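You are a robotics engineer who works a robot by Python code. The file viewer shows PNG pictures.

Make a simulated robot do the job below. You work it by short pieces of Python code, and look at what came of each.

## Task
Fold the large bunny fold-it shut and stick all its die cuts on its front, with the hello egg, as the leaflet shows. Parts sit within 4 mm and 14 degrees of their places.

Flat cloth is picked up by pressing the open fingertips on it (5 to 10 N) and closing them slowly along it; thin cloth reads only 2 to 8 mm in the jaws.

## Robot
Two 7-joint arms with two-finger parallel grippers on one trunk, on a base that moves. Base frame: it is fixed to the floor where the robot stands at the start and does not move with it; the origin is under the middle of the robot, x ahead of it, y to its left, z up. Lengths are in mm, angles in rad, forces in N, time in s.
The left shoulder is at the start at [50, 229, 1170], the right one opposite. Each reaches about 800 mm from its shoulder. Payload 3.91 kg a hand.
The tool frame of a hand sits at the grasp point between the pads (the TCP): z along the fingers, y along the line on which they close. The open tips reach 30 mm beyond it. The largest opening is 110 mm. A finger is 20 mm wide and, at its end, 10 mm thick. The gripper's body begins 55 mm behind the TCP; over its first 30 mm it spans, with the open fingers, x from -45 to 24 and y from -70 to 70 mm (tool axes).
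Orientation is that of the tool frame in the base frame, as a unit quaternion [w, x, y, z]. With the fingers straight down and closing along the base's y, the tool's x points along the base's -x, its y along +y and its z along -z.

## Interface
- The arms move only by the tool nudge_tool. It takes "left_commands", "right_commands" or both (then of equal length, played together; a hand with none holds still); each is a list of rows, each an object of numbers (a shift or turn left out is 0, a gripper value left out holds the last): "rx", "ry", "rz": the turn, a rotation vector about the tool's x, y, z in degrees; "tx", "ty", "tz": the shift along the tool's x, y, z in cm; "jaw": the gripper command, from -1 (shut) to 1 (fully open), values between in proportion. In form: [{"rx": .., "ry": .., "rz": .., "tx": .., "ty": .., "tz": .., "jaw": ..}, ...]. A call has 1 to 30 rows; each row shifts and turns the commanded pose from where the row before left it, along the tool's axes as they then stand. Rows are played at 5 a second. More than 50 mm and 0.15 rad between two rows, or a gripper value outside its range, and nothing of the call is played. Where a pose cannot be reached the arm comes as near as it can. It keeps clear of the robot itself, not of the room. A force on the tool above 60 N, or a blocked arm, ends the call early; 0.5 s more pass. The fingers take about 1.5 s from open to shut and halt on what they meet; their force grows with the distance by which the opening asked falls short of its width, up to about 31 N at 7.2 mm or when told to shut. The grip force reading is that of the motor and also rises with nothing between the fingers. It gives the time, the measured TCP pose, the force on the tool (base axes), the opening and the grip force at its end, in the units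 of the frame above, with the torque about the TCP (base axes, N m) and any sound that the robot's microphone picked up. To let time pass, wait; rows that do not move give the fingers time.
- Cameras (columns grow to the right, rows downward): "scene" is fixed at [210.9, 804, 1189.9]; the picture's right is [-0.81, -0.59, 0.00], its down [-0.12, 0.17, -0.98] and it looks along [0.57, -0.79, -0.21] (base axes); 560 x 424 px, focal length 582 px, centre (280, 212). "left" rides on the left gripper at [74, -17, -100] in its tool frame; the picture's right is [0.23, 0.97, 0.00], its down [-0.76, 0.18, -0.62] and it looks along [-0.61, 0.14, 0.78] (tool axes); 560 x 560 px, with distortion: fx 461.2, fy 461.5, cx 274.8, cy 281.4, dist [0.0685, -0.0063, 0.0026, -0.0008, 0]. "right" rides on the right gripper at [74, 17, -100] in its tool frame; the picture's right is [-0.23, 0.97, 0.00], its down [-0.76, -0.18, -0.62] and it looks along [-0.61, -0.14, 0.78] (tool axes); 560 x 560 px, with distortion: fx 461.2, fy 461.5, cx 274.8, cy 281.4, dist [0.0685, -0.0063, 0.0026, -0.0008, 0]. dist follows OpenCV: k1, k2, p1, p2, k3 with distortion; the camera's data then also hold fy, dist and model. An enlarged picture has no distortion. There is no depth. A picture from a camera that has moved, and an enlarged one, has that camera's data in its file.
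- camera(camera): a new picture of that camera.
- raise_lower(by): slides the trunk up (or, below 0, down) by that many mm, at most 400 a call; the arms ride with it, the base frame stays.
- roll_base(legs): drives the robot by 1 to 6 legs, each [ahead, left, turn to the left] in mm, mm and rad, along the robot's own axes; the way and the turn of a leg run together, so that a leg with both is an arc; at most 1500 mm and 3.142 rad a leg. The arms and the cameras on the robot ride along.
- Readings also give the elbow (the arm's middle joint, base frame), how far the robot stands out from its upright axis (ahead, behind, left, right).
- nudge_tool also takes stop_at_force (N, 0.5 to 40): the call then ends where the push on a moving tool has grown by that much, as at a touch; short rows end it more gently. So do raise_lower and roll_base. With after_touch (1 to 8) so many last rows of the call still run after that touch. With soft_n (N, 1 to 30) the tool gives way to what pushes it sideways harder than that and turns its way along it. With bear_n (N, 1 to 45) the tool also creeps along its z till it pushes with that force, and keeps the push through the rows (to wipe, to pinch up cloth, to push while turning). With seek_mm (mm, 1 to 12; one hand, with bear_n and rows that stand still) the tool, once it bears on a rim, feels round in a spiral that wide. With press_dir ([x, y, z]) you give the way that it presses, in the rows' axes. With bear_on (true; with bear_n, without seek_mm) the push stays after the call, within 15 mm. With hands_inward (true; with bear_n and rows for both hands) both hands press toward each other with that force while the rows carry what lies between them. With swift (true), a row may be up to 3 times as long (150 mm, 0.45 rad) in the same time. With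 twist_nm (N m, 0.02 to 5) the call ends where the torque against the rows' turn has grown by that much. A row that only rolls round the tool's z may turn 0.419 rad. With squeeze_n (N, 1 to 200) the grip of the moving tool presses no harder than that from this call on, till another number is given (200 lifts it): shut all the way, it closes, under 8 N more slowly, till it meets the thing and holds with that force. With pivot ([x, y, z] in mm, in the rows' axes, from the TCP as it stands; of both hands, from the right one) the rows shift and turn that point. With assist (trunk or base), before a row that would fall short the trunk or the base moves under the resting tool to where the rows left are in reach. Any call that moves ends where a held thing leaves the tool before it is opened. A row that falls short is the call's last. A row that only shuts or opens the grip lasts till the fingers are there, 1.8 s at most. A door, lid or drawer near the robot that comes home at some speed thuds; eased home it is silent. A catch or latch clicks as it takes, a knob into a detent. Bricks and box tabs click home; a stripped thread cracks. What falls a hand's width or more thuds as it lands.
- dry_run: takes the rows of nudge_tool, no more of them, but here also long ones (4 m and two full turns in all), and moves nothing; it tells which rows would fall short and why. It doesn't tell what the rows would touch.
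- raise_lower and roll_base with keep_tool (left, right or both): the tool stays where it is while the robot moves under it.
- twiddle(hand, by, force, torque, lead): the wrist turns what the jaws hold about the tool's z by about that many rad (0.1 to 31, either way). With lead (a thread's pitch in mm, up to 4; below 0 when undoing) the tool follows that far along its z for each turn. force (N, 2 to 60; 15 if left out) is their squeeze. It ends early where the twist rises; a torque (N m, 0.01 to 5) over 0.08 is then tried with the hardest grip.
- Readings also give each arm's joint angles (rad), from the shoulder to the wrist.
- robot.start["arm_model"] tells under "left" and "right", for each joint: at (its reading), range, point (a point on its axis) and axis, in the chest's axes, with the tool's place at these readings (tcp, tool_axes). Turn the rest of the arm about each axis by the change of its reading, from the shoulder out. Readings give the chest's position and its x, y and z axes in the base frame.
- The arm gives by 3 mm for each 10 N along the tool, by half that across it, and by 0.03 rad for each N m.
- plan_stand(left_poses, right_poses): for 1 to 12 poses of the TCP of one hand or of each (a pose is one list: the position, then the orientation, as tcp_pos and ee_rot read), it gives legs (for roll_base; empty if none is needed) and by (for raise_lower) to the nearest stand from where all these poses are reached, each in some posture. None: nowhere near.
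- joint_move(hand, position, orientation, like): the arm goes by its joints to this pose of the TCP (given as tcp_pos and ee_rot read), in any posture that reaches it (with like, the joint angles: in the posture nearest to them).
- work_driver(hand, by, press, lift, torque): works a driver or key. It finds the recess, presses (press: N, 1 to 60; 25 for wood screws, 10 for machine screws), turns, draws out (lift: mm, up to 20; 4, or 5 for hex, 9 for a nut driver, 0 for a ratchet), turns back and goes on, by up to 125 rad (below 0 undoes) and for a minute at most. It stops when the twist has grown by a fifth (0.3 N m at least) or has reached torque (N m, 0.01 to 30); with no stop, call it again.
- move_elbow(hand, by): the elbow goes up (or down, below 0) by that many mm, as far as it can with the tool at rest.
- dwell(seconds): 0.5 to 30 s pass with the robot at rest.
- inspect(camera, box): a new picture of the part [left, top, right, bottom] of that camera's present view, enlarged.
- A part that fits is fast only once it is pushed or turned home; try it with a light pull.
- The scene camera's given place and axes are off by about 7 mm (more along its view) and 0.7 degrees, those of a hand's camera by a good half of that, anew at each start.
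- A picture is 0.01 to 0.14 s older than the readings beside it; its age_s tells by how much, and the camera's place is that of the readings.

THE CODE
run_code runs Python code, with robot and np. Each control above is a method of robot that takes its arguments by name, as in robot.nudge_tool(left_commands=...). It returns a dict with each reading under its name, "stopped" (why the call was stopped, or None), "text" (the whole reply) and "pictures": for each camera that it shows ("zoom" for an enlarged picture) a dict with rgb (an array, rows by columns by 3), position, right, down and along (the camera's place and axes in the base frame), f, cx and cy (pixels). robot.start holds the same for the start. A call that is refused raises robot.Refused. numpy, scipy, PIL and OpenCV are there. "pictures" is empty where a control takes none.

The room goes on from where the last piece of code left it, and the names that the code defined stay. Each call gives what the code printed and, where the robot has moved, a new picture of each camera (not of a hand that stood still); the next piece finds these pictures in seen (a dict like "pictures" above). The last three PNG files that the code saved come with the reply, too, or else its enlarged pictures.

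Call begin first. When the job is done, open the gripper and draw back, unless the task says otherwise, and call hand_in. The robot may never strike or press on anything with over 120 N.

Request:
begin()

```text
The code runs in /workdir/runs/start0.
clock: 0.0
left_tcp_pos: [389.5, 231.6, 1198.7]
left_ee_rot: [0.0, 0.001, 1.0, -0.001]
left_force: [-1.0, -0.2, 0.1]
left_wrist_torque: [0.02, 0.0, 0.02]
left_width: 110.1
left_gripper_force: 0.1
left_joint angles: [1.962, 0.887, -1.333, 1.829, -1.159, 2.011, -2.075]
left_elbow: [243.6, 458.3, 1256.2]
right_tcp_pos: [382.3, -164.5, 1204.3]
right_ee_rot: [0.0, 0.0, 1.0, 0.0]
right_force: [-0.3, -0.4, 0.4]
right_wrist_torque: [0.0, -0.01, -0.04]
right_width: 109.9
right_gripper_force: 0.1
right_joint angles: [1.908, 0.698, -1.246, 1.819, -1.15, 2.011, -1.881]
right_elbow: [284.2, -412.3, 1259.5]
trunk travel left (down, up): [-390.0, 113.0]
robot x, y, heading: [2.3, -5.9, -0.001]
stands out: [435.0, 295.0, 524.0, 482.0]
chest position: [-0.2, 0.1, 1170.0]
chest axes: [[1.0, 0.0, 0.0], [0.0, 1.0, 0.0], [0.0, 0.0, 1.0]]
at 0 s; pictures: scene, right, left
```

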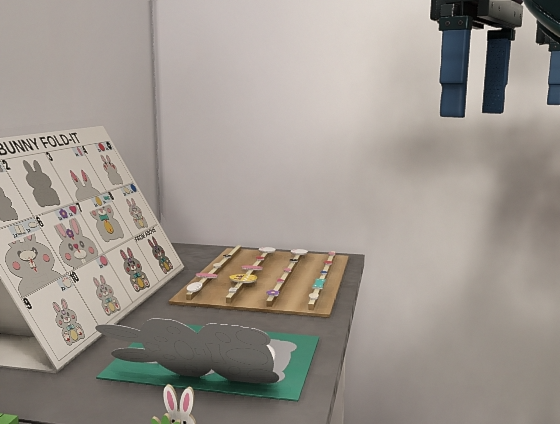

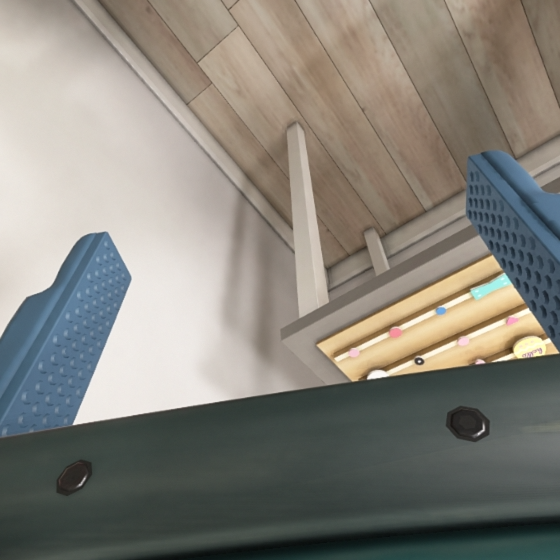

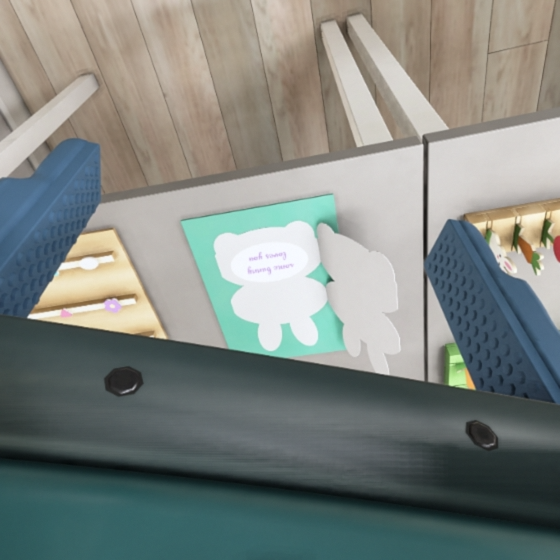

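```python
import numpy as np, cv2
from PIL import Image
print(robot.start.keys())
for k,v in robot.start['pictures'].items():
    print(k,{a:b for a,b in v.items() if a!='rgb'})
print(robot.start['arm_model'])
r=robot.inspect(camera='scene',box=[0,120,190,380]); Image.fromarray(r['pictures']['zoom']['rgb']).save('a.png'); print(r['text']); print(r['pictures']['zoom']['rgb'].shape)
r=robot.inspect(camera='scene',box=[160,220,370,330]); Image.fromarray(r['pictures']['zoom']['rgb']).save('b.png')
r=robot.inspect(camera='scene',box=[80,290,340,424]); Image.fromarray(r['pictures']['zoom']['rgb']).save('c.png')
```

```text
dict_keys(['stopped', 'text', 'clock', 'left_tcp_pos', 'left_ee_rot', 'left_force', 'left_wrist_torque', 'left_width', 'left_gripper_force', 'left_joint angles', 'left_elbow', 'right_tcp_pos', 'right_ee_rot', 'right_force', 'right_wrist_torque', 'right_width', 'right_gripper_force', 'right_joint angles', 'right_elbow', 'trunk travel left (down, up)', 'robot x, y, heading', 'stands out', 'chest position', 'chest axes', 'pictures', 'arm_model'])
scene {'position': array([ 210.9,  804. , 1189.9]), 'right': array([-0.8109, -0.5852,  0.    ]), 'down': array([-0.1216,  0.1685, -0.9782]), 'along': array([ 0.5724, -0.7932, -0.2078]), 'f': 582.5, 'cx': 280.0, 'cy': 212.0, 'age_s': 0.086}
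right {'position': array([ 309.8, -145.9, 1303.7]), 'right': array([ 2.279e-01,  9.737e-01, -5.000e-04]), 'down': array([ 0.7609, -0.1778,  0.624 ]), 'along': array([ 0.6075, -0.1426, -0.7814]), 'f': 461.2, 'cx': 274.8, 'cy': 281.4, 'fy': 461.5, 'dist': array([ 0.0685, -0.0063,  0.0026, -0.0008,  0.    ]), 'model': 'radial', 'age_s': 0.1}
left {'position': array([ 315.7,  212.1, 1300.6]), 'right': array([-0.2294,  0.9733, -0.    ]), 'down': array([0.7614, 0.1795, 0.6229]), 'along': array([ 0.6063,  0.143 , -0.7823]), 'f': 461.2, 'cx': 274.8, 'cy': 281.4, 'fy': 461.5, 'dist': array([ 0.0685, -0.0063,  0.0026, -0.0008,  0.    ]), 'model': 'radial', 'age_s': 0.114}
{'left': {'at': [1.96192, 0.8868, -1.33378, 1.82911, -1.15942, 2.00992, -2.0745], 'range': [[-1.15192, 2.96706], [-0.40143, 2.56563], [-2.56563, 2.56563], [0.03491, 2.51327], [-2.86234, 2.86234], [-2.00713, 2.00713], [-3.00197, 3.00197]], 'point': [[50.0, 164.6, 0.0], [50.0, 229.0, 0.0], [104.3, 301.1, 22.4], [243.2, 457.0, 84.8], [299.6, 392.8, 132.9], [388.9, 231.3, 219.8], [388.9, 231.2, 164.8]], 'axis': [[0.0, -1.0, 0.0], [-0.3813, 0.0, 0.9245], [-0.5842, -0.775, -0.2409], [0.5389, -0.1484, -0.8292], [-0.4376, 0.7918, -0.4261], [0.8753, 0.4836, 0.0], [-0.0005, 0.0009, 1.0]], 'slides': [False, False, False, False, False, False, False], 'tcp': [389.0, 231.1, 29.8], 'tool_axes': [[-1.0, -0.0011, -0.0005], [-0.0011, 1.0, -0.0009], [0.0005, -0.0009, -1.0]]}, 'right': {'at': [1.90799, 0.69813, -1.24547, 1.81951, -1.15017, 2.00992, -1.88129], 'range': [[-1.15192, 2.96706], [-0.40143, 2.56563], [-2.56563, 2.56563], [0.03491, 2.51327], [-2.86234, 2.86234], [-2.00713, 2.00713], [-3.00197, 3.00197]], 'point': [[50.0, -164.6, 0.0], [50.0, -229.0, 0.0], [117.2, -288.8, 23.6], [283.5, -413.7, 88.6], [326.4, -339.9, 136.8],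 [382.8, -164.1, 223.6], [382.8, -164.1, 168.6]], 'axis': [[0.0, -1.0, 0.0], [0.3308, 0.0, -0.9437], [0.7229, -0.6428, 0.2534], [-0.5073, -0.2448, 0.8263], [0.2767, 0.8618, 0.4252], [-0.9521, 0.3056, 0.0001], [-0.0001, 0.0001, -1.0]], 'slides': [False, False, False, False, False, False, False], 'tcp': [382.8, -164.1, 33.6], 'tool_axes': [[-1.0, 0.0001, 0.0001], [0.0001, 1.0, 0.0001], [-0.0001, 0.0001, -1.0]]}}
1.63 times; it has an f, cx and cy of its own
(424, 560, 3)
at 0 s; pictures: a.png, b.png, c.png
```

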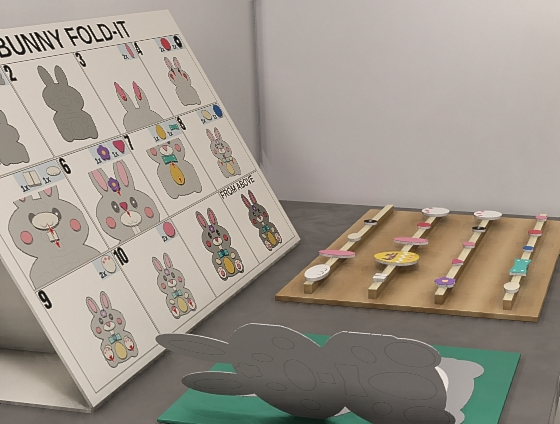

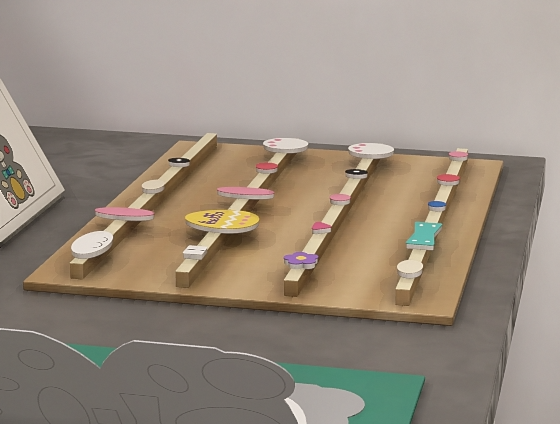

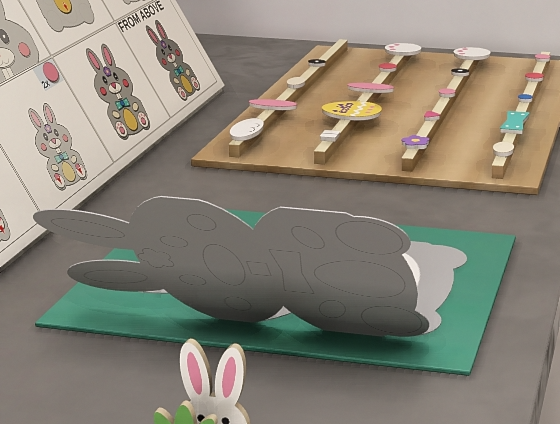

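```python
src = r'''
import numpy as np, cv2, time
from PIL import Image, ImageDraw
from scipy.spatial.transform import Rotation as Rot
np.set_printoptions(precision=2, suppress=True, linewidth=160)
def q2R(q): return Rot.from_quat([q[1],q[2],q[3],q[0]]).as_matrix()
def R2q(R):
    q=Rot.from_matrix(R).as_quat(); return [float(q[3]),float(q[0]),float(q[1]),float(q[2])]
def camR(c): return np.array([c['right'],c['down'],c['along']]).T
def KD(c):
    K=np.array([[c['f'],0,c['cx']],[0,c.get('fy',c['f']),c['cy']],[0,0,1.]]); D=np.array(c.get('dist',np.zeros(5)),float); return K,D
def rays(c,uv):
    uv=np.atleast_2d(np.array(uv,float)); K,D=KD(c)
    n=cv2.undistortPoints(uv.reshape(-1,1,2),K,D).reshape(-1,2)
    d=np.c_[n,np.ones(len(n))]@camR(c).T
    return d/np.linalg.norm(d,axis=1)[:,None]
def onz(c,uv,z):
    d=rays(c,uv); p=np.array(c['position']); t=(z-p[2])/d[:,2]; return p+d*t[:,None]
def proj(c,P):
    P=np.atleast_2d(np.array(P,float)); K,D=KD(c)
    X=(P-c['position'])@camR(c)
    uv,_=cv2.projectPoints(X.reshape(-1,1,3),np.zeros(3),np.zeros(3),K,D); return uv.reshape(-1,2)
def tri(obs):
    A=np.zeros((3,3)); b=np.zeros(3); L=[]
    for c,uv in obs:
        d=rays(c,uv)[0]; M=np.eye(3)-np.outer(d,d); A+=M; b+=M@c['position']; L.append((M,c['position']))
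    p=np.linalg.solve(A,b); return p,[round(float(np.linalg.norm(M@(p-o))),2) for M,o in L]
def save(a,n): Image.fromarray(np.ascontiguousarray(a)).save(n)
def ortho(c,z,x0,x1,y0,y1,s):
    # picture from above: up = +x, right = -y ; s px per mm
    xs=x1-(np.arange(int((x1-x0)*s))+.5)/s; ys=y1-(np.arange(int((y1-y0)*s))+.5)/s
    X,Y=np.meshgrid(xs,ys,indexing='ij'); P=np.c_[X.ravel(),Y.ravel(),np.full(X.size,z)]
    Xc=(P-c['position'])@camR(c); K,D=KD(c)
    a=Xc[:,0]/Xc[:,2]; b=Xc[:,1]/Xc[:,2]; r2=a*a+b*b; k=1+D[0]*r2+D[1]*r2*r2
    u=K[0,0]*(a*k+2*D[2]*a*b+D[3]*(r2+2*a*a))+K[0,2]; v=K[1,1]*(b*k+D[2]*(r2+2*b*b)+2*D[3]*a*b)+K[1,2]
    u[(r2>2)|(Xc[:,2]<=0)]=-10
    return cv2.remap(c['rgb'],u.reshape(X.shape).astype('f4'),v.reshape(X.shape).astype('f4'),cv2.INTER_CUBIC)
'''
open('h.py','w').write(src); exec(src)
S0=robot.start['pictures']
sc,l=S0['scene'],S0['left']
# mat corners
print(tri([(sc,(319,336)),(l,(182,219))]))
print(tri([(sc,(299,400)),(l,(333,194))]))
print(tri([(sc,(330,316)),(l,(112,228))]))
print(tri([(sc,(349,256)),(S0['right'],(316,344))]))
```

```text
(array([598.04, 173.76, 859.83]), [2.37, 2.37])
(array([529.34, 326.04, 859.42]), [1.1, 1.1])
(array([626.96,  99.25, 858.19]), [0.81, 0.81])
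(array([ 765.32, -196.88,  861.72]), [5.45, 5.45])
at 0 s; pictures: none, as the robot has not moved
```

```python
o=[ortho(S0[k],858,350,1250,-400,700,0.7) for k in ('scene','left','right')]
save(np.hstack(o[:2]),'a.png'); save(o[2],'b.png')
print(onz(sc,[(364,255),(330,424),(58,372),(184,268),(97,378),(170,302)],857))
print(onz(l,[(100,203),(422,141),(425,380)],857))
```

```text
[[ 741.72 -224.56  857.  ]
 [ 481.64  342.21  857.  ]
 [ 803.39  437.99  857.  ]
 [ 976.7    53.42  857.  ]
 [ 753.12  419.95  857.  ]
 [ 866.37  194.98  857.  ]]
[[597.69  86.13 857.  ]
 [454.84 393.35 857.  ]
 [788.04 549.23 857.  ]]
at 0 s; pictures: a.png, b.png
```

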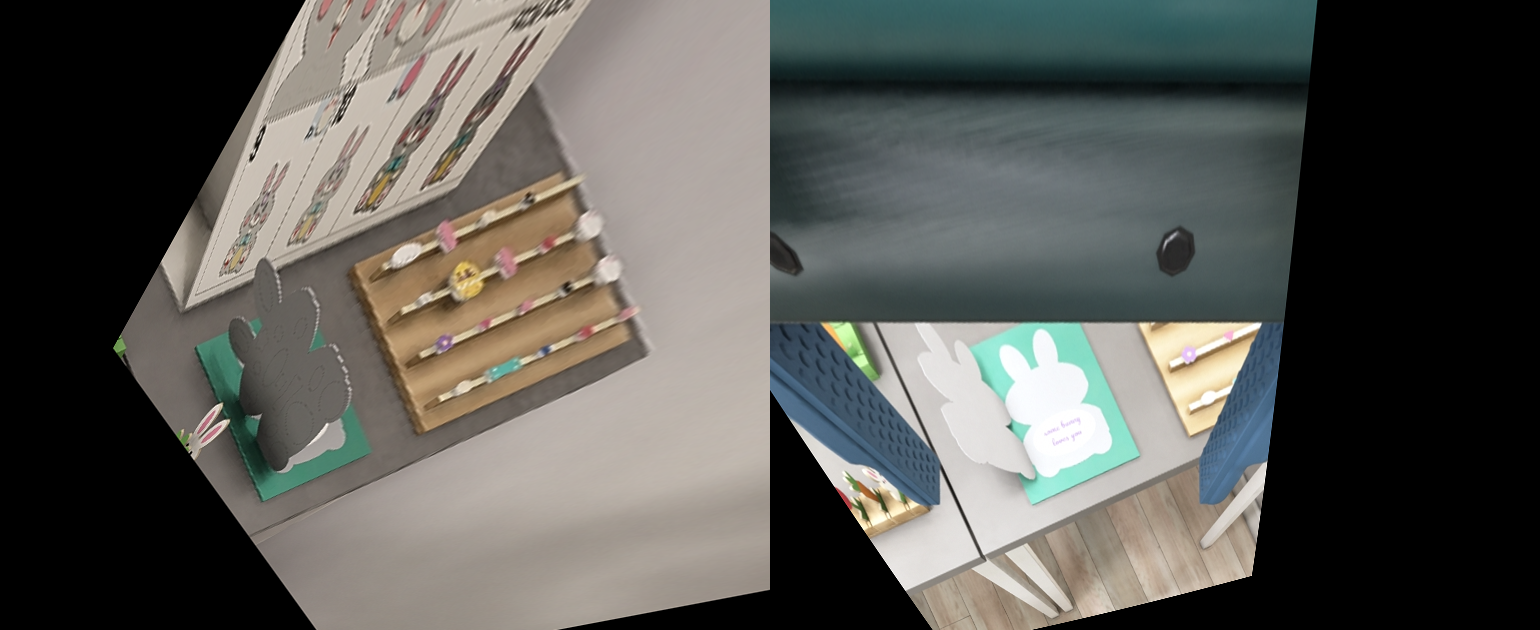

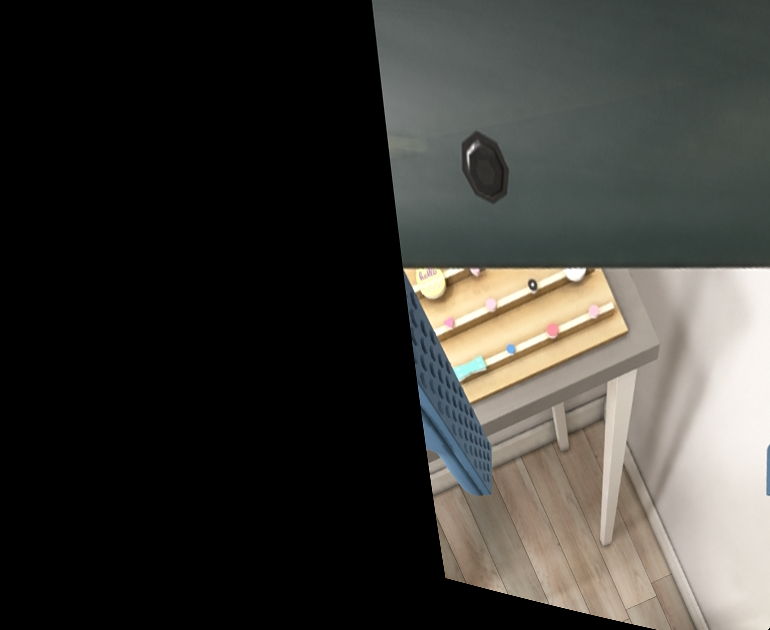

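```python
th=np.radians(24.9); TU=np.array([np.cos(th),np.sin(th),0]); TV=np.array([-np.sin(th),np.cos(th),0]); TW=np.array([TU,TV,[0,0,1]]).T
rr=S0['right']
print(onz(rr,[(120,17),(187,103),(290,228),(330,268),(450,205)],0)@TW)
print(onz(rr,[(296,124),(370,230)],0)@TW)
print(onz(l,[(90,78),(330,22),(355,18)],0)@TW)
for k in ('left_elbow','right_elbow','left_tcp_pos','right_tcp_pos'): print(k,np.array(robot.start[k])@TW)
print(onz(sc,[(364,255),(330,424),(58,372),(184,268),(97,378),(170,302),(349,256),(330,316),(319,336),(299,400)],857)@TW)
```

```text
[[ 155.96 -692.82    0.  ]
 [ 397.5  -708.52    0.  ]
 [ 891.75 -726.22    0.  ]
 [1111.23 -714.35    0.  ]
 [1136.59 -277.14    0.  ]]
[[ 627.1  -506.5     0.  ]
 [1061.53 -522.45    0.  ]]
[[ 622.52 -486.43    0.  ]
 [ 618.43  148.38    0.  ]
 [ 622.82  209.1     0.  ]]
left_elbow [ 413.92  313.13 1256.2 ]
right_elbow [  84.19 -493.63 1259.5 ]
left_tcp_pos [ 450.81   46.08 1198.7 ]
right_tcp_pos [ 277.5  -310.17 1204.3 ]
[[ 578.22 -515.98  857.  ]
 [ 580.95  107.61  857.  ]
 [ 913.12   59.02  857.  ]
 [ 908.4  -362.77  857.  ]
 [ 859.92   63.82  857.  ]
 [ 867.93 -187.92  857.  ]
 [ 607.74 -502.91  857.  ]
 [ 611.56 -178.01  857.  ]
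 [ 618.71 -103.47  857.  ]
 [ 619.15   67.65  857.  ]]
at 0 s; pictures: none, as the robot has not moved
```

```python
src2 = r'''
th=np.radians(24.9); TU=np.array([np.cos(th),np.sin(th),0]); TV=np.array([-np.sin(th),np.cos(th),0]); TW=np.array([TU,TV,[0,0,1]]).T
ST={}
def upd(r):
    for k,v in r.items():
        if k not in ('pictures','text'): ST[k]=v
    return r
def T(c):   # camera into table frame
    d=dict(c)
    for k in ('position','right','down','along'): d[k]=np.array(c[k],float)@TW
    return d
def pose(h): return np.array(ST[h+'_tcp_pos'],float)@TW, TW.T@q2R(ST[h+'_ee_rot'])
RD=np.diag([-1.,1,-1])
def Rz(a): return Rot.from_euler('z',a,degrees=True).as_matrix()
def Ry(a): return Rot.from_euler('y',a,degrees=True).as_matrix()
def Rx(a): return Rot.from_euler('x',a,degrees=True).as_matrix()
def down(yaw=0,pitch=0,roll=0): return Rz(yaw)@Ry(-pitch)@Rx(roll)@RD   # pitch>0: fingers point forward
def mkrows(p0,R0,p1,R1,step=30.,astep=0.12,n=None,jaw=None):
    rv=Rot.from_matrix(R0.T@R1).as_rotvec(); d=np.array(p1,float)-p0
    if n is None: n=max(1,int(np.ceil(max(np.linalg.norm(d)/step,np.linalg.norm(rv)/astep))))
    rows=[]; R=R0.copy()
    for i in range(n):
        t=R.T@d/n/10; a=np.degrees(rv/n)
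        row=dict(tx=float(t[0]),ty=float(t[1]),tz=float(t[2]),rx=float(a[0]),ry=float(a[1]),rz=float(a[2]))
        if jaw is not None: row['jaw']=float(jaw)
        rows.append(row); R=R@Rot.from_rotvec(rv/n).as_matrix()
    return rows
def jw(w): return float(np.clip(w/55.-1,-1,1))
def nud(h,rows,**kw):
    r=upd(robot.nudge_tool(**{h+'_commands':rows},**kw))
    if r['stopped']: print('STOPPED',r['stopped'])
    return r
def go(h,p=None,R=None,step=30.,astep=0.12,w=None,**kw):
    p0,R0=pose(h)
    if p is None: p=p0
    if R is None: R=R0
    rows=mkrows(p0,R0,p,R,step,astep,jaw=None if w is None else jw(w))
    for i in range(0,len(rows),30):
        r=nud(h,rows[i:i+30],**kw)
        if r['stopped']: break
    return r
def dry(h,p,R):
    p0,R0=pose(h); return robot.dry_run(**{h+'_commands':mkrows(p0,R0,p,R,60,0.3)})['text']
def show(h):
    p,R=pose(h); e=Rot.from_matrix(R@RD.T).as_euler('ZYX',degrees=True)
    print(h,'p',p,'yaw,pitch,roll',e*[1,-1,1],'F',np.array(ST[h+'_force'])@TW,'w',ST[h+'_width'],'g',ST[h+'_gripper_force'],'elb',np.array(ST[h+'_elbow'])@TW,'q',np.array(ST[h+'_joint angles']))
def cam(n): 
    r=robot.camera(camera=n); return T(r['pictures'][n])
def zoom(n,box):
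    r=robot.inspect(camera=n,box=[int(round(b)) for b in box]); return T(r['pictures']['zoom'])
def base():
    x,y,hd=ST['robot x, y, heading']; return np.array([x,y,0])@TW, hd-th
def drive(u,v,**kw):
    b,hd=base(); d=Rz(-np.degrees(hd))@(np.array([u,v,0])-b)
    return upd(robot.roll_base(legs=[[float(d[0]),float(d[1]),0]],**kw))
'''
open('h2.py','w').write(src2); exec(src2)
upd(robot.start)
r=upd(robot.roll_base(legs=[[0,0,float(th)]])); print(r['text'])
r=drive(120,-20); print(r['text']); print(base()); show('left'); show('right')
```

```text
clock: 1.5
left_tcp_pos: [257.3, 372.6, 1199.4]
left_ee_rot: [0.002, -0.213, 0.977, -0.001]
left_force: [-0.2, -0.1, -0.2]
left_wrist_torque: [0.01, -0.07, 0.01]
left_width: 110.1
left_gripper_force: 0.0
left_joint angles: [1.962, 0.888, -1.333, 1.829, -1.159, 2.009, -2.075]
left_elbow: [30.7, 516.4, 1255.3]
right_tcp_pos: [416.3, 11.6, 1203.0]
right_ee_rot: [0.001, -0.213, 0.977, 0.0]
right_force: [0.8, 0.4, 0.3]
right_wrist_torque: [-0.02, -0.04, 0.02]
right_width: 109.9
right_gripper_force: 0.1
right_joint angles: [1.908, 0.698, -1.246, 1.819, -1.15, 2.011, -1.881]
right_elbow: [431.8, -260.6, 1258.9]
trunk travel left (down, up): [-390.0, 113.0]
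robot x, y, heading: [1.1, 0.6, 0.433]
stands out: [435.0, 295.0, 525.0, 481.0]
chest position: [-0.4, 0.6, 1170.0]
chest axes: [[0.9091, 0.4166, 0.0001], [-0.4166, 0.9091, -0.0006], [-0.0003, 0.0005, 1.0]]
clock: 3.0
left_tcp_pos: [371.2, 402.5, 1199.9]
left_ee_rot: [0.001, -0.214, 0.977, 0.0]
left_force: [0.6, 0.1, -0.2]
left_wrist_torque: [0.01, 0.03, 0.0]
left_width: 110.1
left_gripper_force: 0.1
left_joint angles: [1.962, 0.887, -1.333, 1.829, -1.159, 2.011, -2.075]
left_elbow: [145.4, 546.4, 1254.6]
right_tcp_pos: [530.2, 39.4, 1202.9]
right_ee_rot: [0.001, -0.213, 0.977, 0.001]
right_force: [-0.2, -0.1, 0.2]
right_wrist_torque: [-0.03, 0.01, 0.0]
right_width: 109.9
right_gripper_force: 0.1
right_joint angles: [1.908, 0.698, -1.246, 1.82, -1.15, 2.011, -1.881]
right_elbow: [544.2, -230.1, 1262.0]
trunk travel left (down, up): [-390.0, 113.0]
robot x, y, heading: [111.5, 30.2, 0.429]
stands out: [436.0, 295.0, 524.0, 482.0]
chest position: [114.5, 30.9, 1170.2]
chest axes: [[0.909, 0.4168, -0.0007], [-0.4168, 0.909, 0.0], [0.0007, 0.0003, 1.0]]
(array([113.85, -19.55,   0.  ]), np.float64(-0.005586983746588059))
left p [ 506.16  208.8  1199.9 ] yaw,pitch,roll [-0.19  0.11 -0.02] F [ 0.59 -0.16 -0.2 ] w 110.1 g 0.1 elb [ 361.94  434.39 1254.6 ] q [ 1.96  0.89 -1.33  1.83 -1.16  2.01 -2.08]
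right p [ 497.5 -187.5 1202.9] yaw,pitch,roll [-0.3   0.14  0.09] F [-0.22 -0.01  0.2 ] w 109.9 g 0.1 elb [ 396.73 -437.84 1262.  ] q [ 1.91  0.7  -1.25  1.82 -1.15  2.01 -1.88]
at 3 s; pictures: scene, right, left
```

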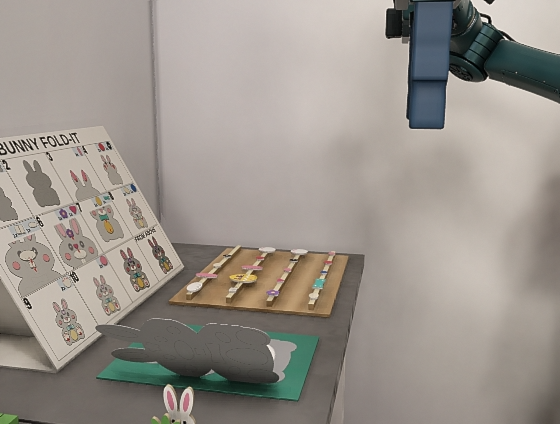

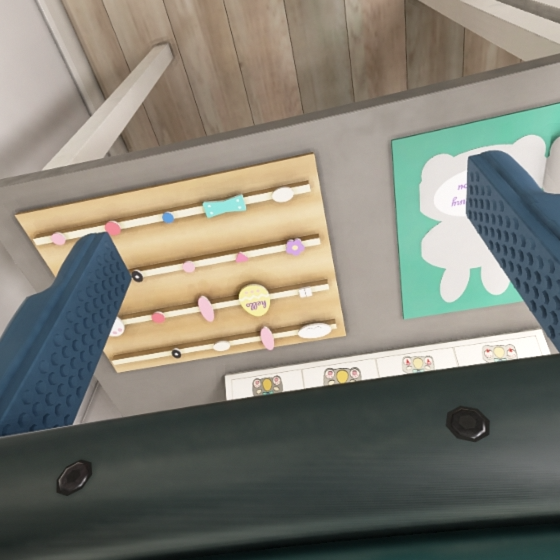

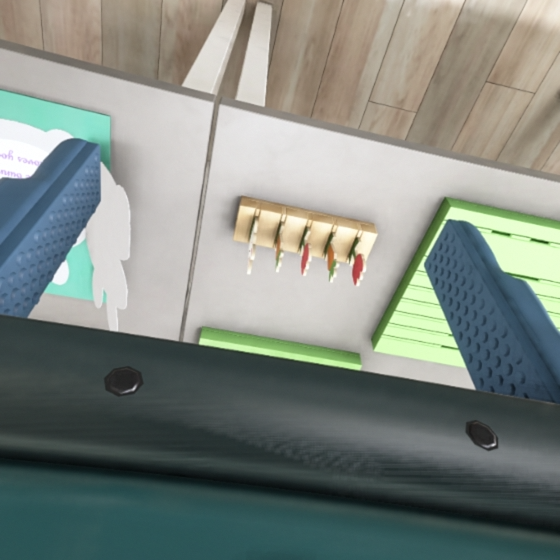

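```python
print(dry('right',[740,-150,1200],down(0,28)))
go('right',[740,-150,1200],down(0,28)); show('right')
c=cam('right'); save(c['rgb'][::-1,::-1],'a.png')
```

```text
every row is in reach
right p [ 741.65 -145.81 1199.4 ] yaw,pitch,roll [ 0.08 27.89  0.11] F [ 0.29 -0.57  0.4 ] w 109.9 g 0.0 elb [ 438.03 -341.03 1285.8 ] q [ 1.98  0.36 -1.61  1.13 -1.61  1.48 -2.37]
at 5 s; pictures: scene, right, a.png
```

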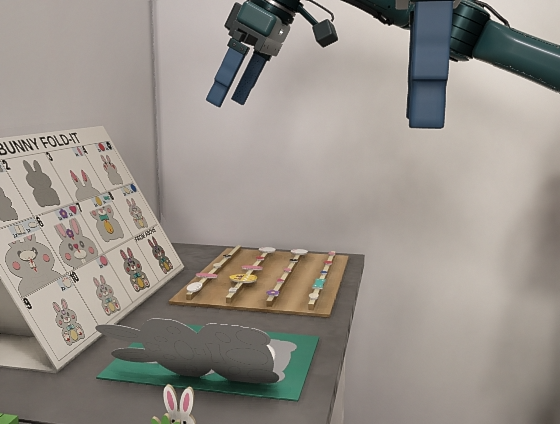

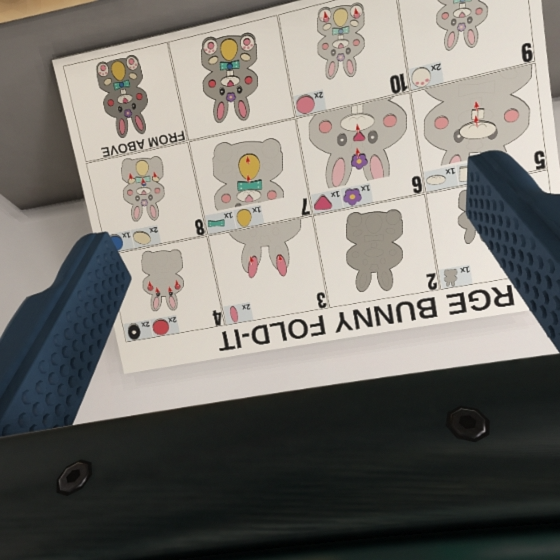

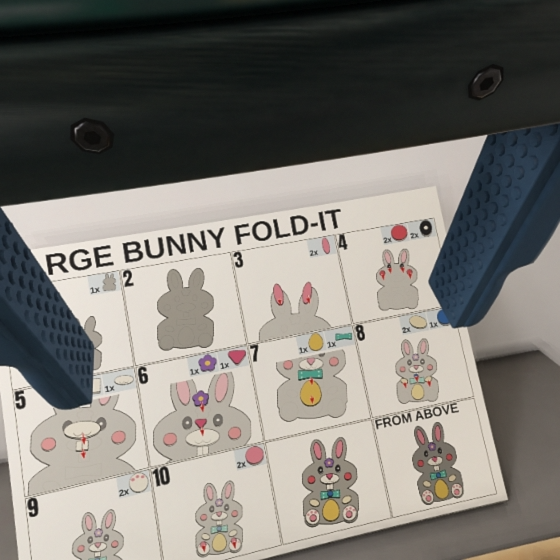

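```python
def zs(n,boxes,flip=True):
    out=[]
    for b in boxes:
        z=zoom(n,b); out.append(z['rgb'][::-1,::-1] if flip else z['rgb'])
    return out
o=zs('right',[[205,215,335,345],[100,225,230,355],[300,90,430,220],[190,110,320,240],[80,135,210,265],[55,35,185,165]])
save(np.hstack(o[:2]),'a.png'); save(np.hstack(o[2:4]),'b.png'); save(np.hstack(o[4:]),'c.png')
L1=cam('right')
```

```text
at 5 s; pictures: a.png, b.png, c.png
```

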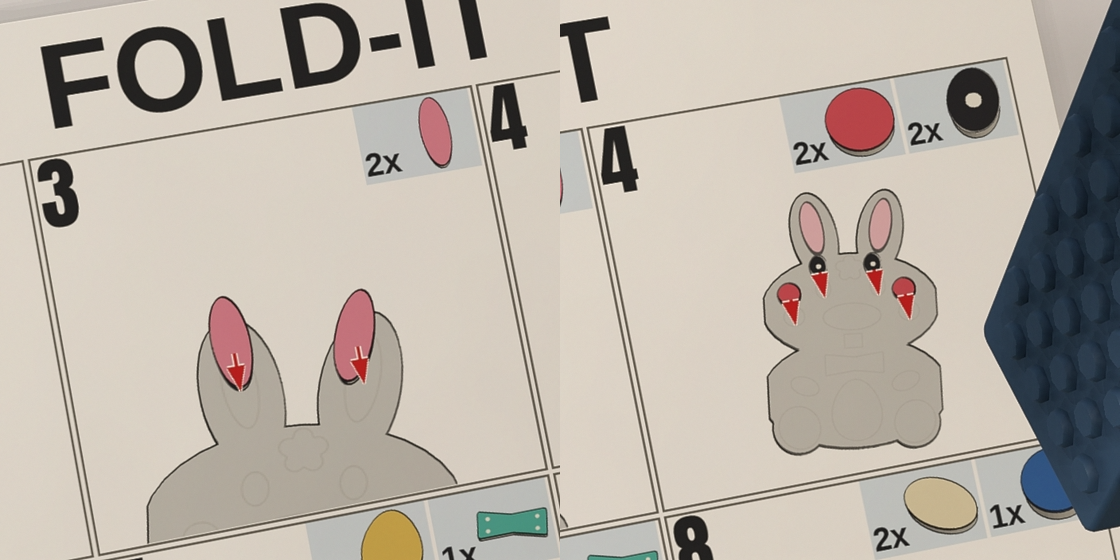

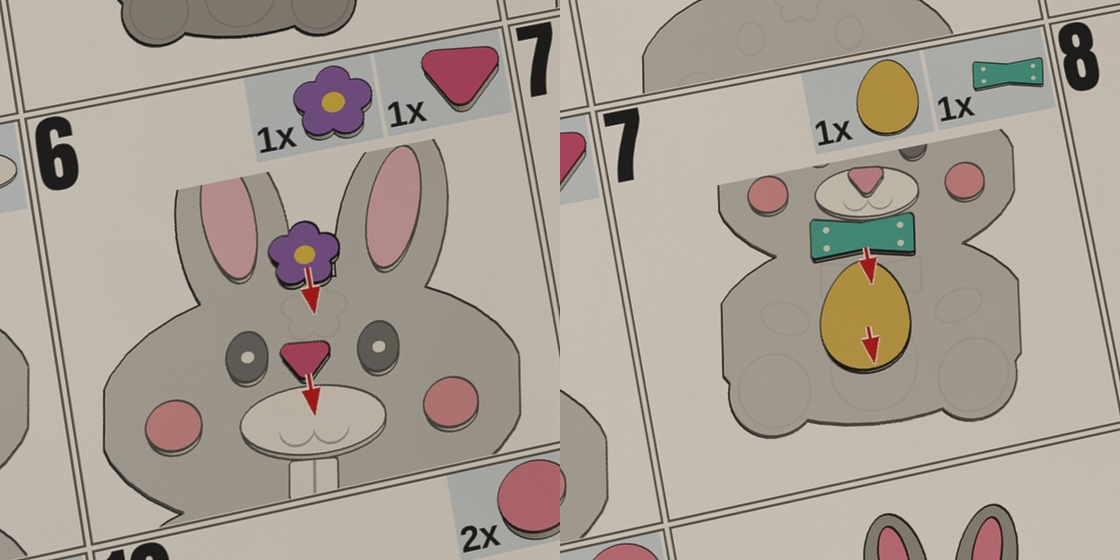

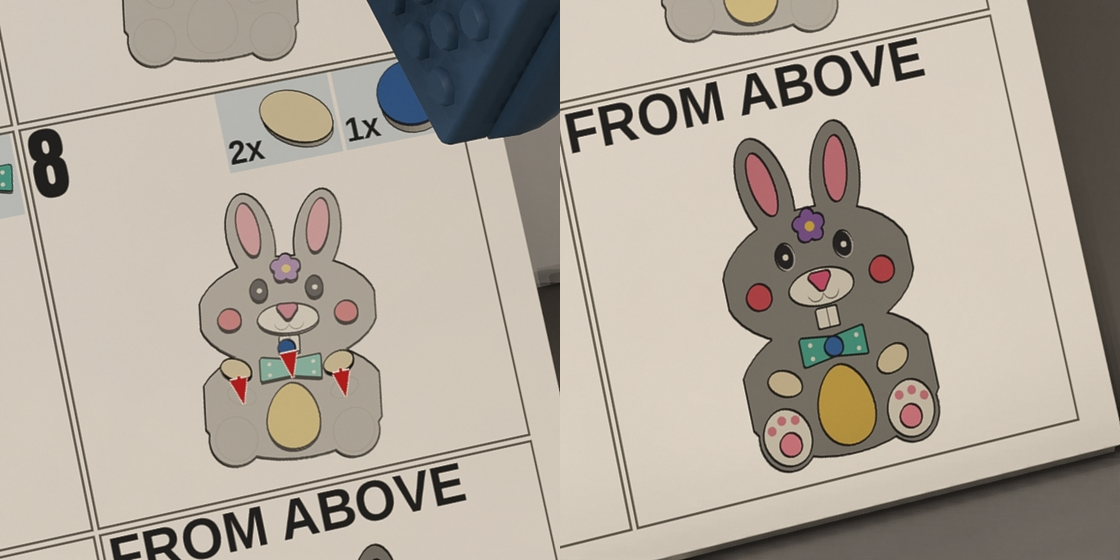

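```python
ZF=zoom('right',[75,45,175,145])
go('right',[750,-50,1160],down(8,26)); show('right')
L2=cam('right')
```

```text
right p [ 749.19  -52.85 1158.  ] yaw,pitch,roll [ 7.98 26.01 -0.46] F [ 0.06 -0.36 -0.2 ] w 109.9 g 0.0 elb [ 459.96 -271.94 1270.9 ] q [ 1.9   0.13 -1.6   0.97 -1.61  1.42 -2.43]
at 7 s; pictures: scene, right, 019_zoom.png
```

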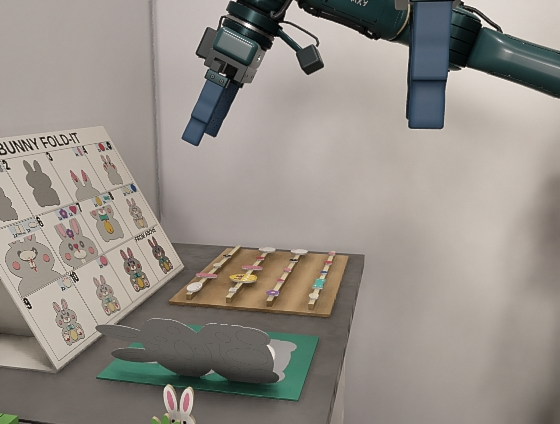

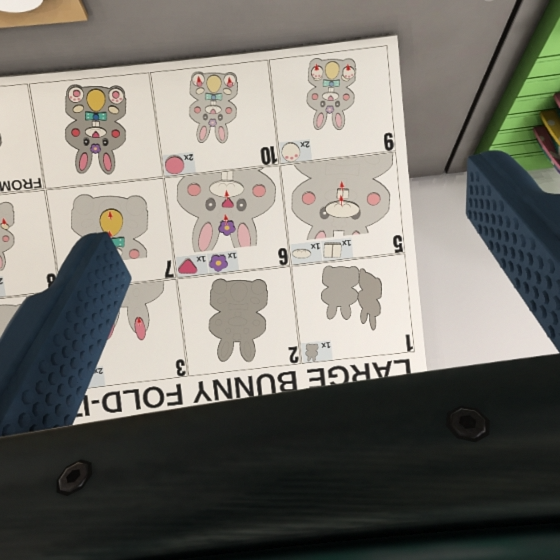

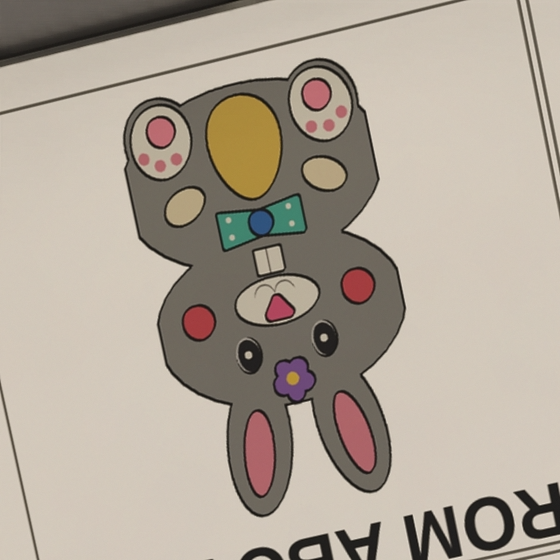

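```python
o=zs('right',[[285,240,420,375],[170,255,305,390],[275,140,410,275],[265,40,400,175],[145,50,280,185],[30,65,165,200]])
save(np.hstack(o[:2]),'a.png'); save(np.hstack(o[2:4]),'b.png'); save(np.hstack(o[4:]),'c.png')
```

```text
at 7 s; pictures: a.png, b.png, c.png
```

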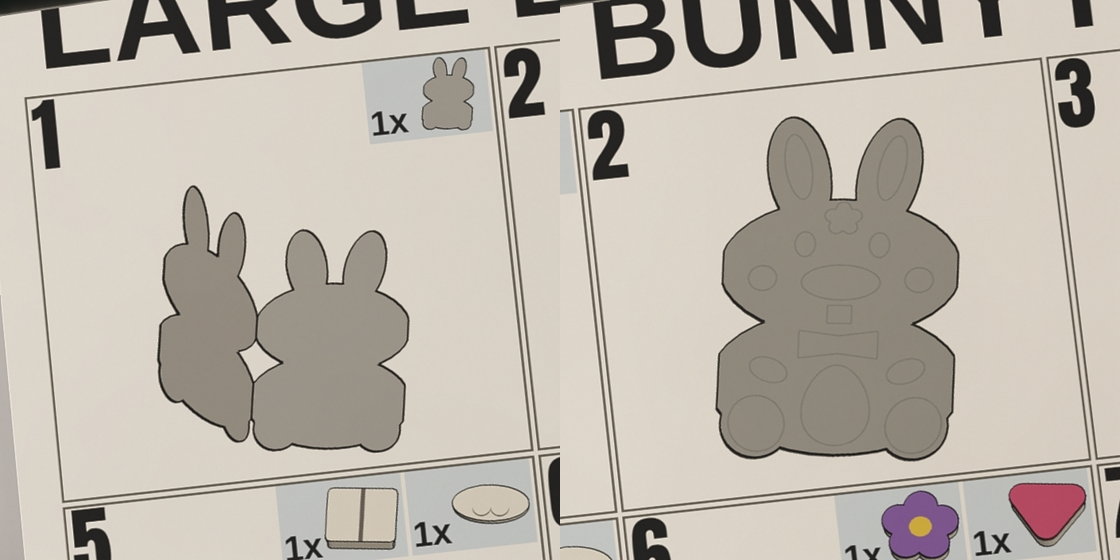

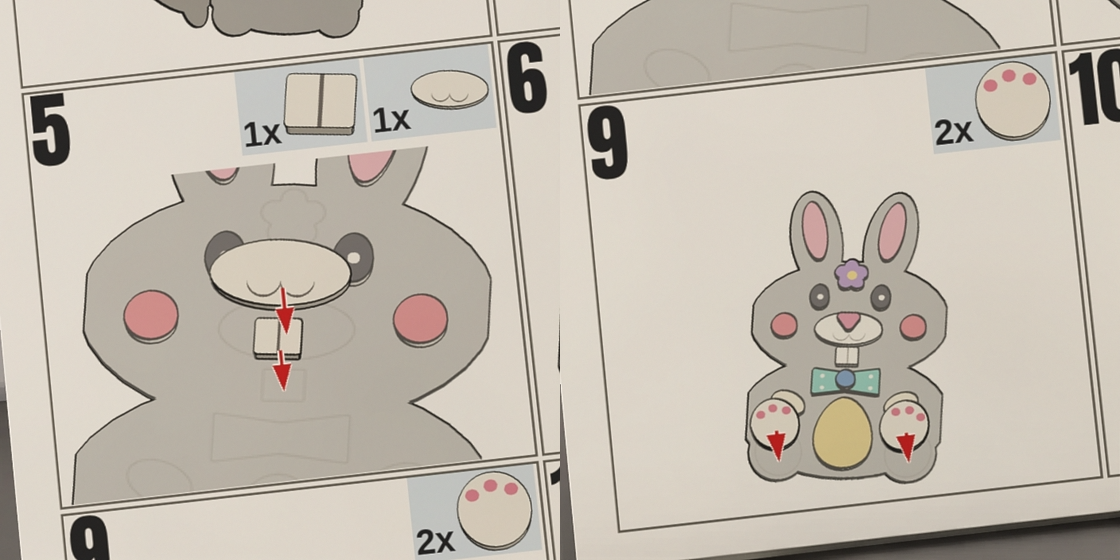

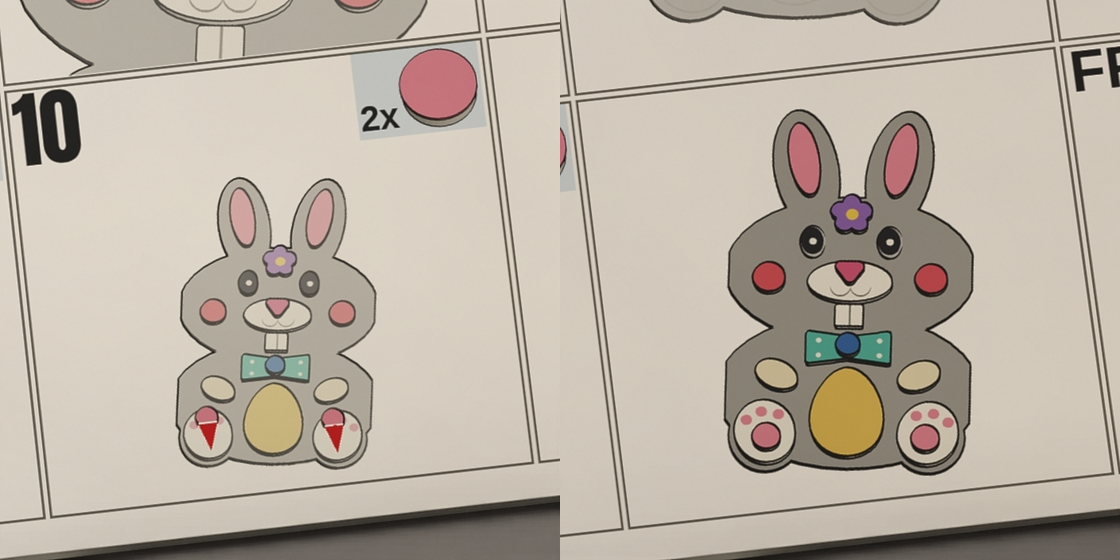

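```python
print(dry('right',[520,-200,1150],down(0,-35)))
go('right',[520,-200,1150],down(0,-35)); show('right'); print(ST['stands out'])
c=cam('right')
```

```text
every row is in reach
right p [ 520.37 -201.64 1152.8 ] yaw,pitch,roll [  0.36 -35.05   0.6 ] F [-0.64  0.52  0.1 ] w 109.9 g 0.1 elb [ 404.82 -399.04 1296.5 ] q [ 2.1   0.56 -1.94  1.43 -0.66  1.99 -2.26]
[572.0, 295.0, 524.0, 451.0]
at 9 s; pictures: scene, right
```

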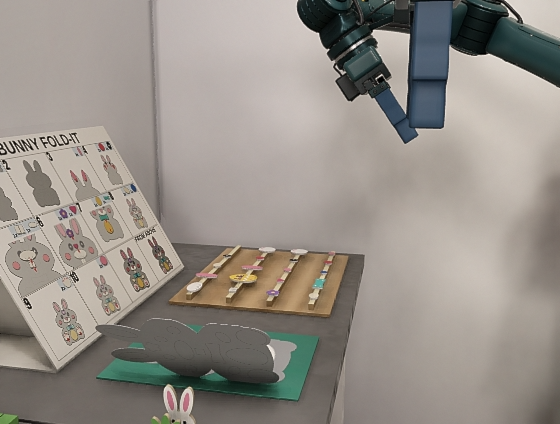

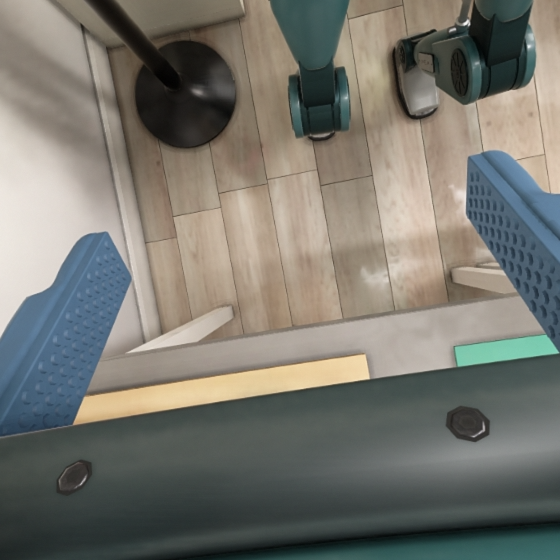

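```python
print('lamp',onz(c,[(180,85)],25),'feet',onz(c,[(420,115),(320,140)],20),'knee',onz(c,[(320,135),(490,100)],450))
go('right',[500,-260,1130],down(0,0))
r=drive(280,-30); print(r['stopped'],base(),ST['stands out'],np.array(ST['chest position'])@TW); show('right'); show('left')
```

```text
lamp [[  10.99 -508.     25.  ]] feet [[ 225.81   92.64   20.  ]
 [ 230.88 -165.89   20.  ]] knee [[ 320.76 -170.6   450.  ]
 [ 328.05  108.22  450.  ]]
None (array([284.18, -31.92,   0.  ]), np.float64(0.00041301625341194637)) [436.0, 295.0, 524.0, 541.0] [ 280.87  -31.92 1170.2 ]
right p [ 664.63 -268.27 1128.7 ] yaw,pitch,roll [ 0.17  0.09 -0.14] F [-0.03 -0.54  0.1 ] w 109.9 g 0.2 elb [ 481.23 -503.3  1288.7 ] q [ 2.28  0.96 -1.92  1.99 -1.12  1.64 -2.17]
left p [ 671.51  199.96 1198.6 ] yaw,pitch,roll [-0.19 -0.02 -0.11] F [ 0.04  0.09 -0.4 ] w 110.1 g 0.1 elb [ 526.33  423.02 1254.8 ] q [ 1.96  0.89 -1.33  1.83 -1.16  2.01 -2.08]
at 13 s; pictures: scene, right, left
```

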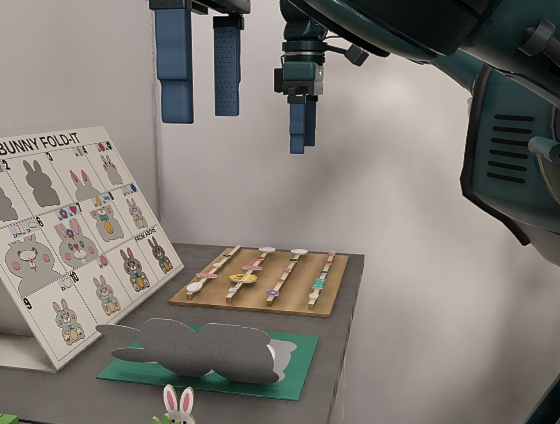

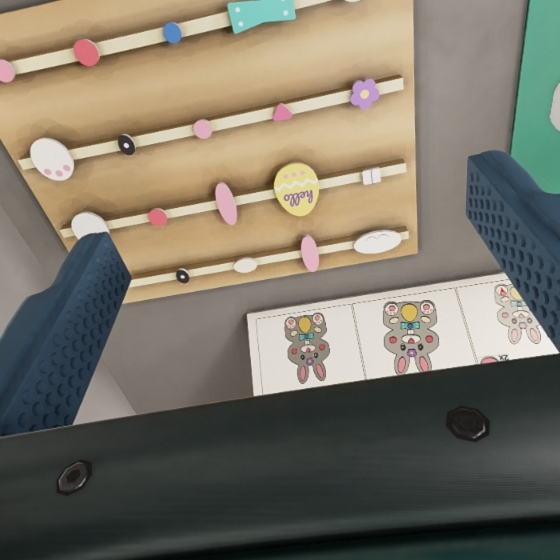

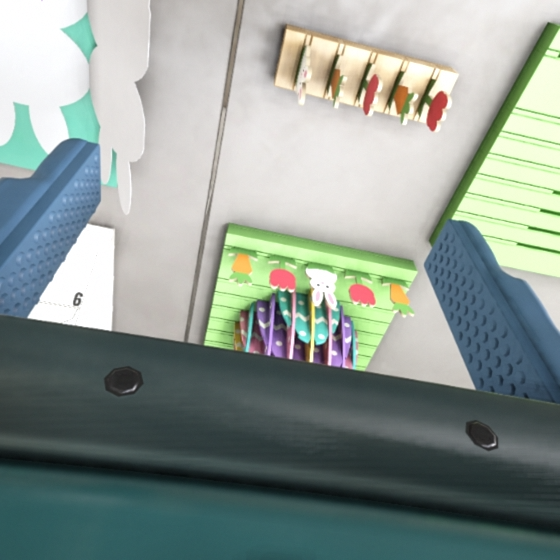

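```python
import time
def snap(h):
    c=cam(h); c['tp'],c['tR']=pose(h); return c
V=[]
t0=time.time()
for p,R in [([640,-320,1100],down(0,0)),([690,-320,1080],down(0,-18)),([670,-270,1080],down(-50,-5)),([680,-400,1080],down(45,-5)),([720,-420,1060],down(85,0)),([650,-330,1020],down(10,10))]:
    d=dry('right',p,R); print(d)
    if 'every row' in d:
        go('right',p,R); show('right'); V.append(snap('right')); print(ST['stands out'])
print(time.time()-t0)
save(np.vstack([np.hstack([v['rgb'] for v in V[:3]]),np.hstack([v['rgb'] for v in (V+V)[3:6]])]),'a.png')
```

```text
every row is in reach
right p [ 639.43 -318.75 1101.3 ] yaw,pitch,roll [ 0.17  0.09 -0.14] F [-0.47  0.66 -0.1 ] w 109.9 g 0.1 elb [ 441.68 -540.51 1250.3 ] q [ 2.26  1.18 -1.94  2.11 -1.21  1.68 -2.25]
[435.0, 295.0, 524.0, 576.0]
every row is in reach
right p [ 691.16 -320.61 1078.7 ] yaw,pitch,roll [  0.24 -18.53   0.48] F [-0.41  0.3  -0.4 ] w 109.9 g 0.0 elb [ 506.91 -497.36 1261.7 ] q [ 2.11  0.93 -2.01  1.69 -1.05  1.78 -2.44]
[527.0, 295.0, 524.0, 537.0]
every row is in reach
right p [ 670.46 -270.43 1082.6 ] yaw,pitch,roll [-50.46  -4.64   0.24] F [ 0.77 -0.25  0.  ] w 109.9 g 0.1 elb [ 481.06 -510.06 1283.1 ] q [ 2.27  0.98 -2.08  2.   -1.12  1.49 -1.36]
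[453.0, 295.0, 524.0, 548.0]
right hand would fall short: row 6 (row 6: joint 7 at its end (1 is at the shoulder); short by 19.0 mm and 0.244 rad; another posture of the arm reaches the last pose; with assist the robot looks for a place from which the rows are in reach)
right hand would fall short: row 6, 7, 8 (row 6: joint 7 at its end (1 is at the shoulder); short by 22.0 mm and 0.314 rad; another posture of the arm reaches the last pose; with assist the robot looks for a place from which the rows are in reach)
every row is in reach
right p [ 649.01 -329.71 1017.9 ] yaw,pitch,roll [10.44 10.1  -0.45] F [ 0.01 -0.22  0.2 ] w 109.9 g 0.1 elb [ 412.06 -554.21 1213.4 ] q [ 2.17  1.32 -2.1   2.26 -1.55  1.4  -2.41]
[435.0, 295.0, 525.0, 592.0]
9.529856204986572
at 20 s; pictures: scene, right, a.png
```

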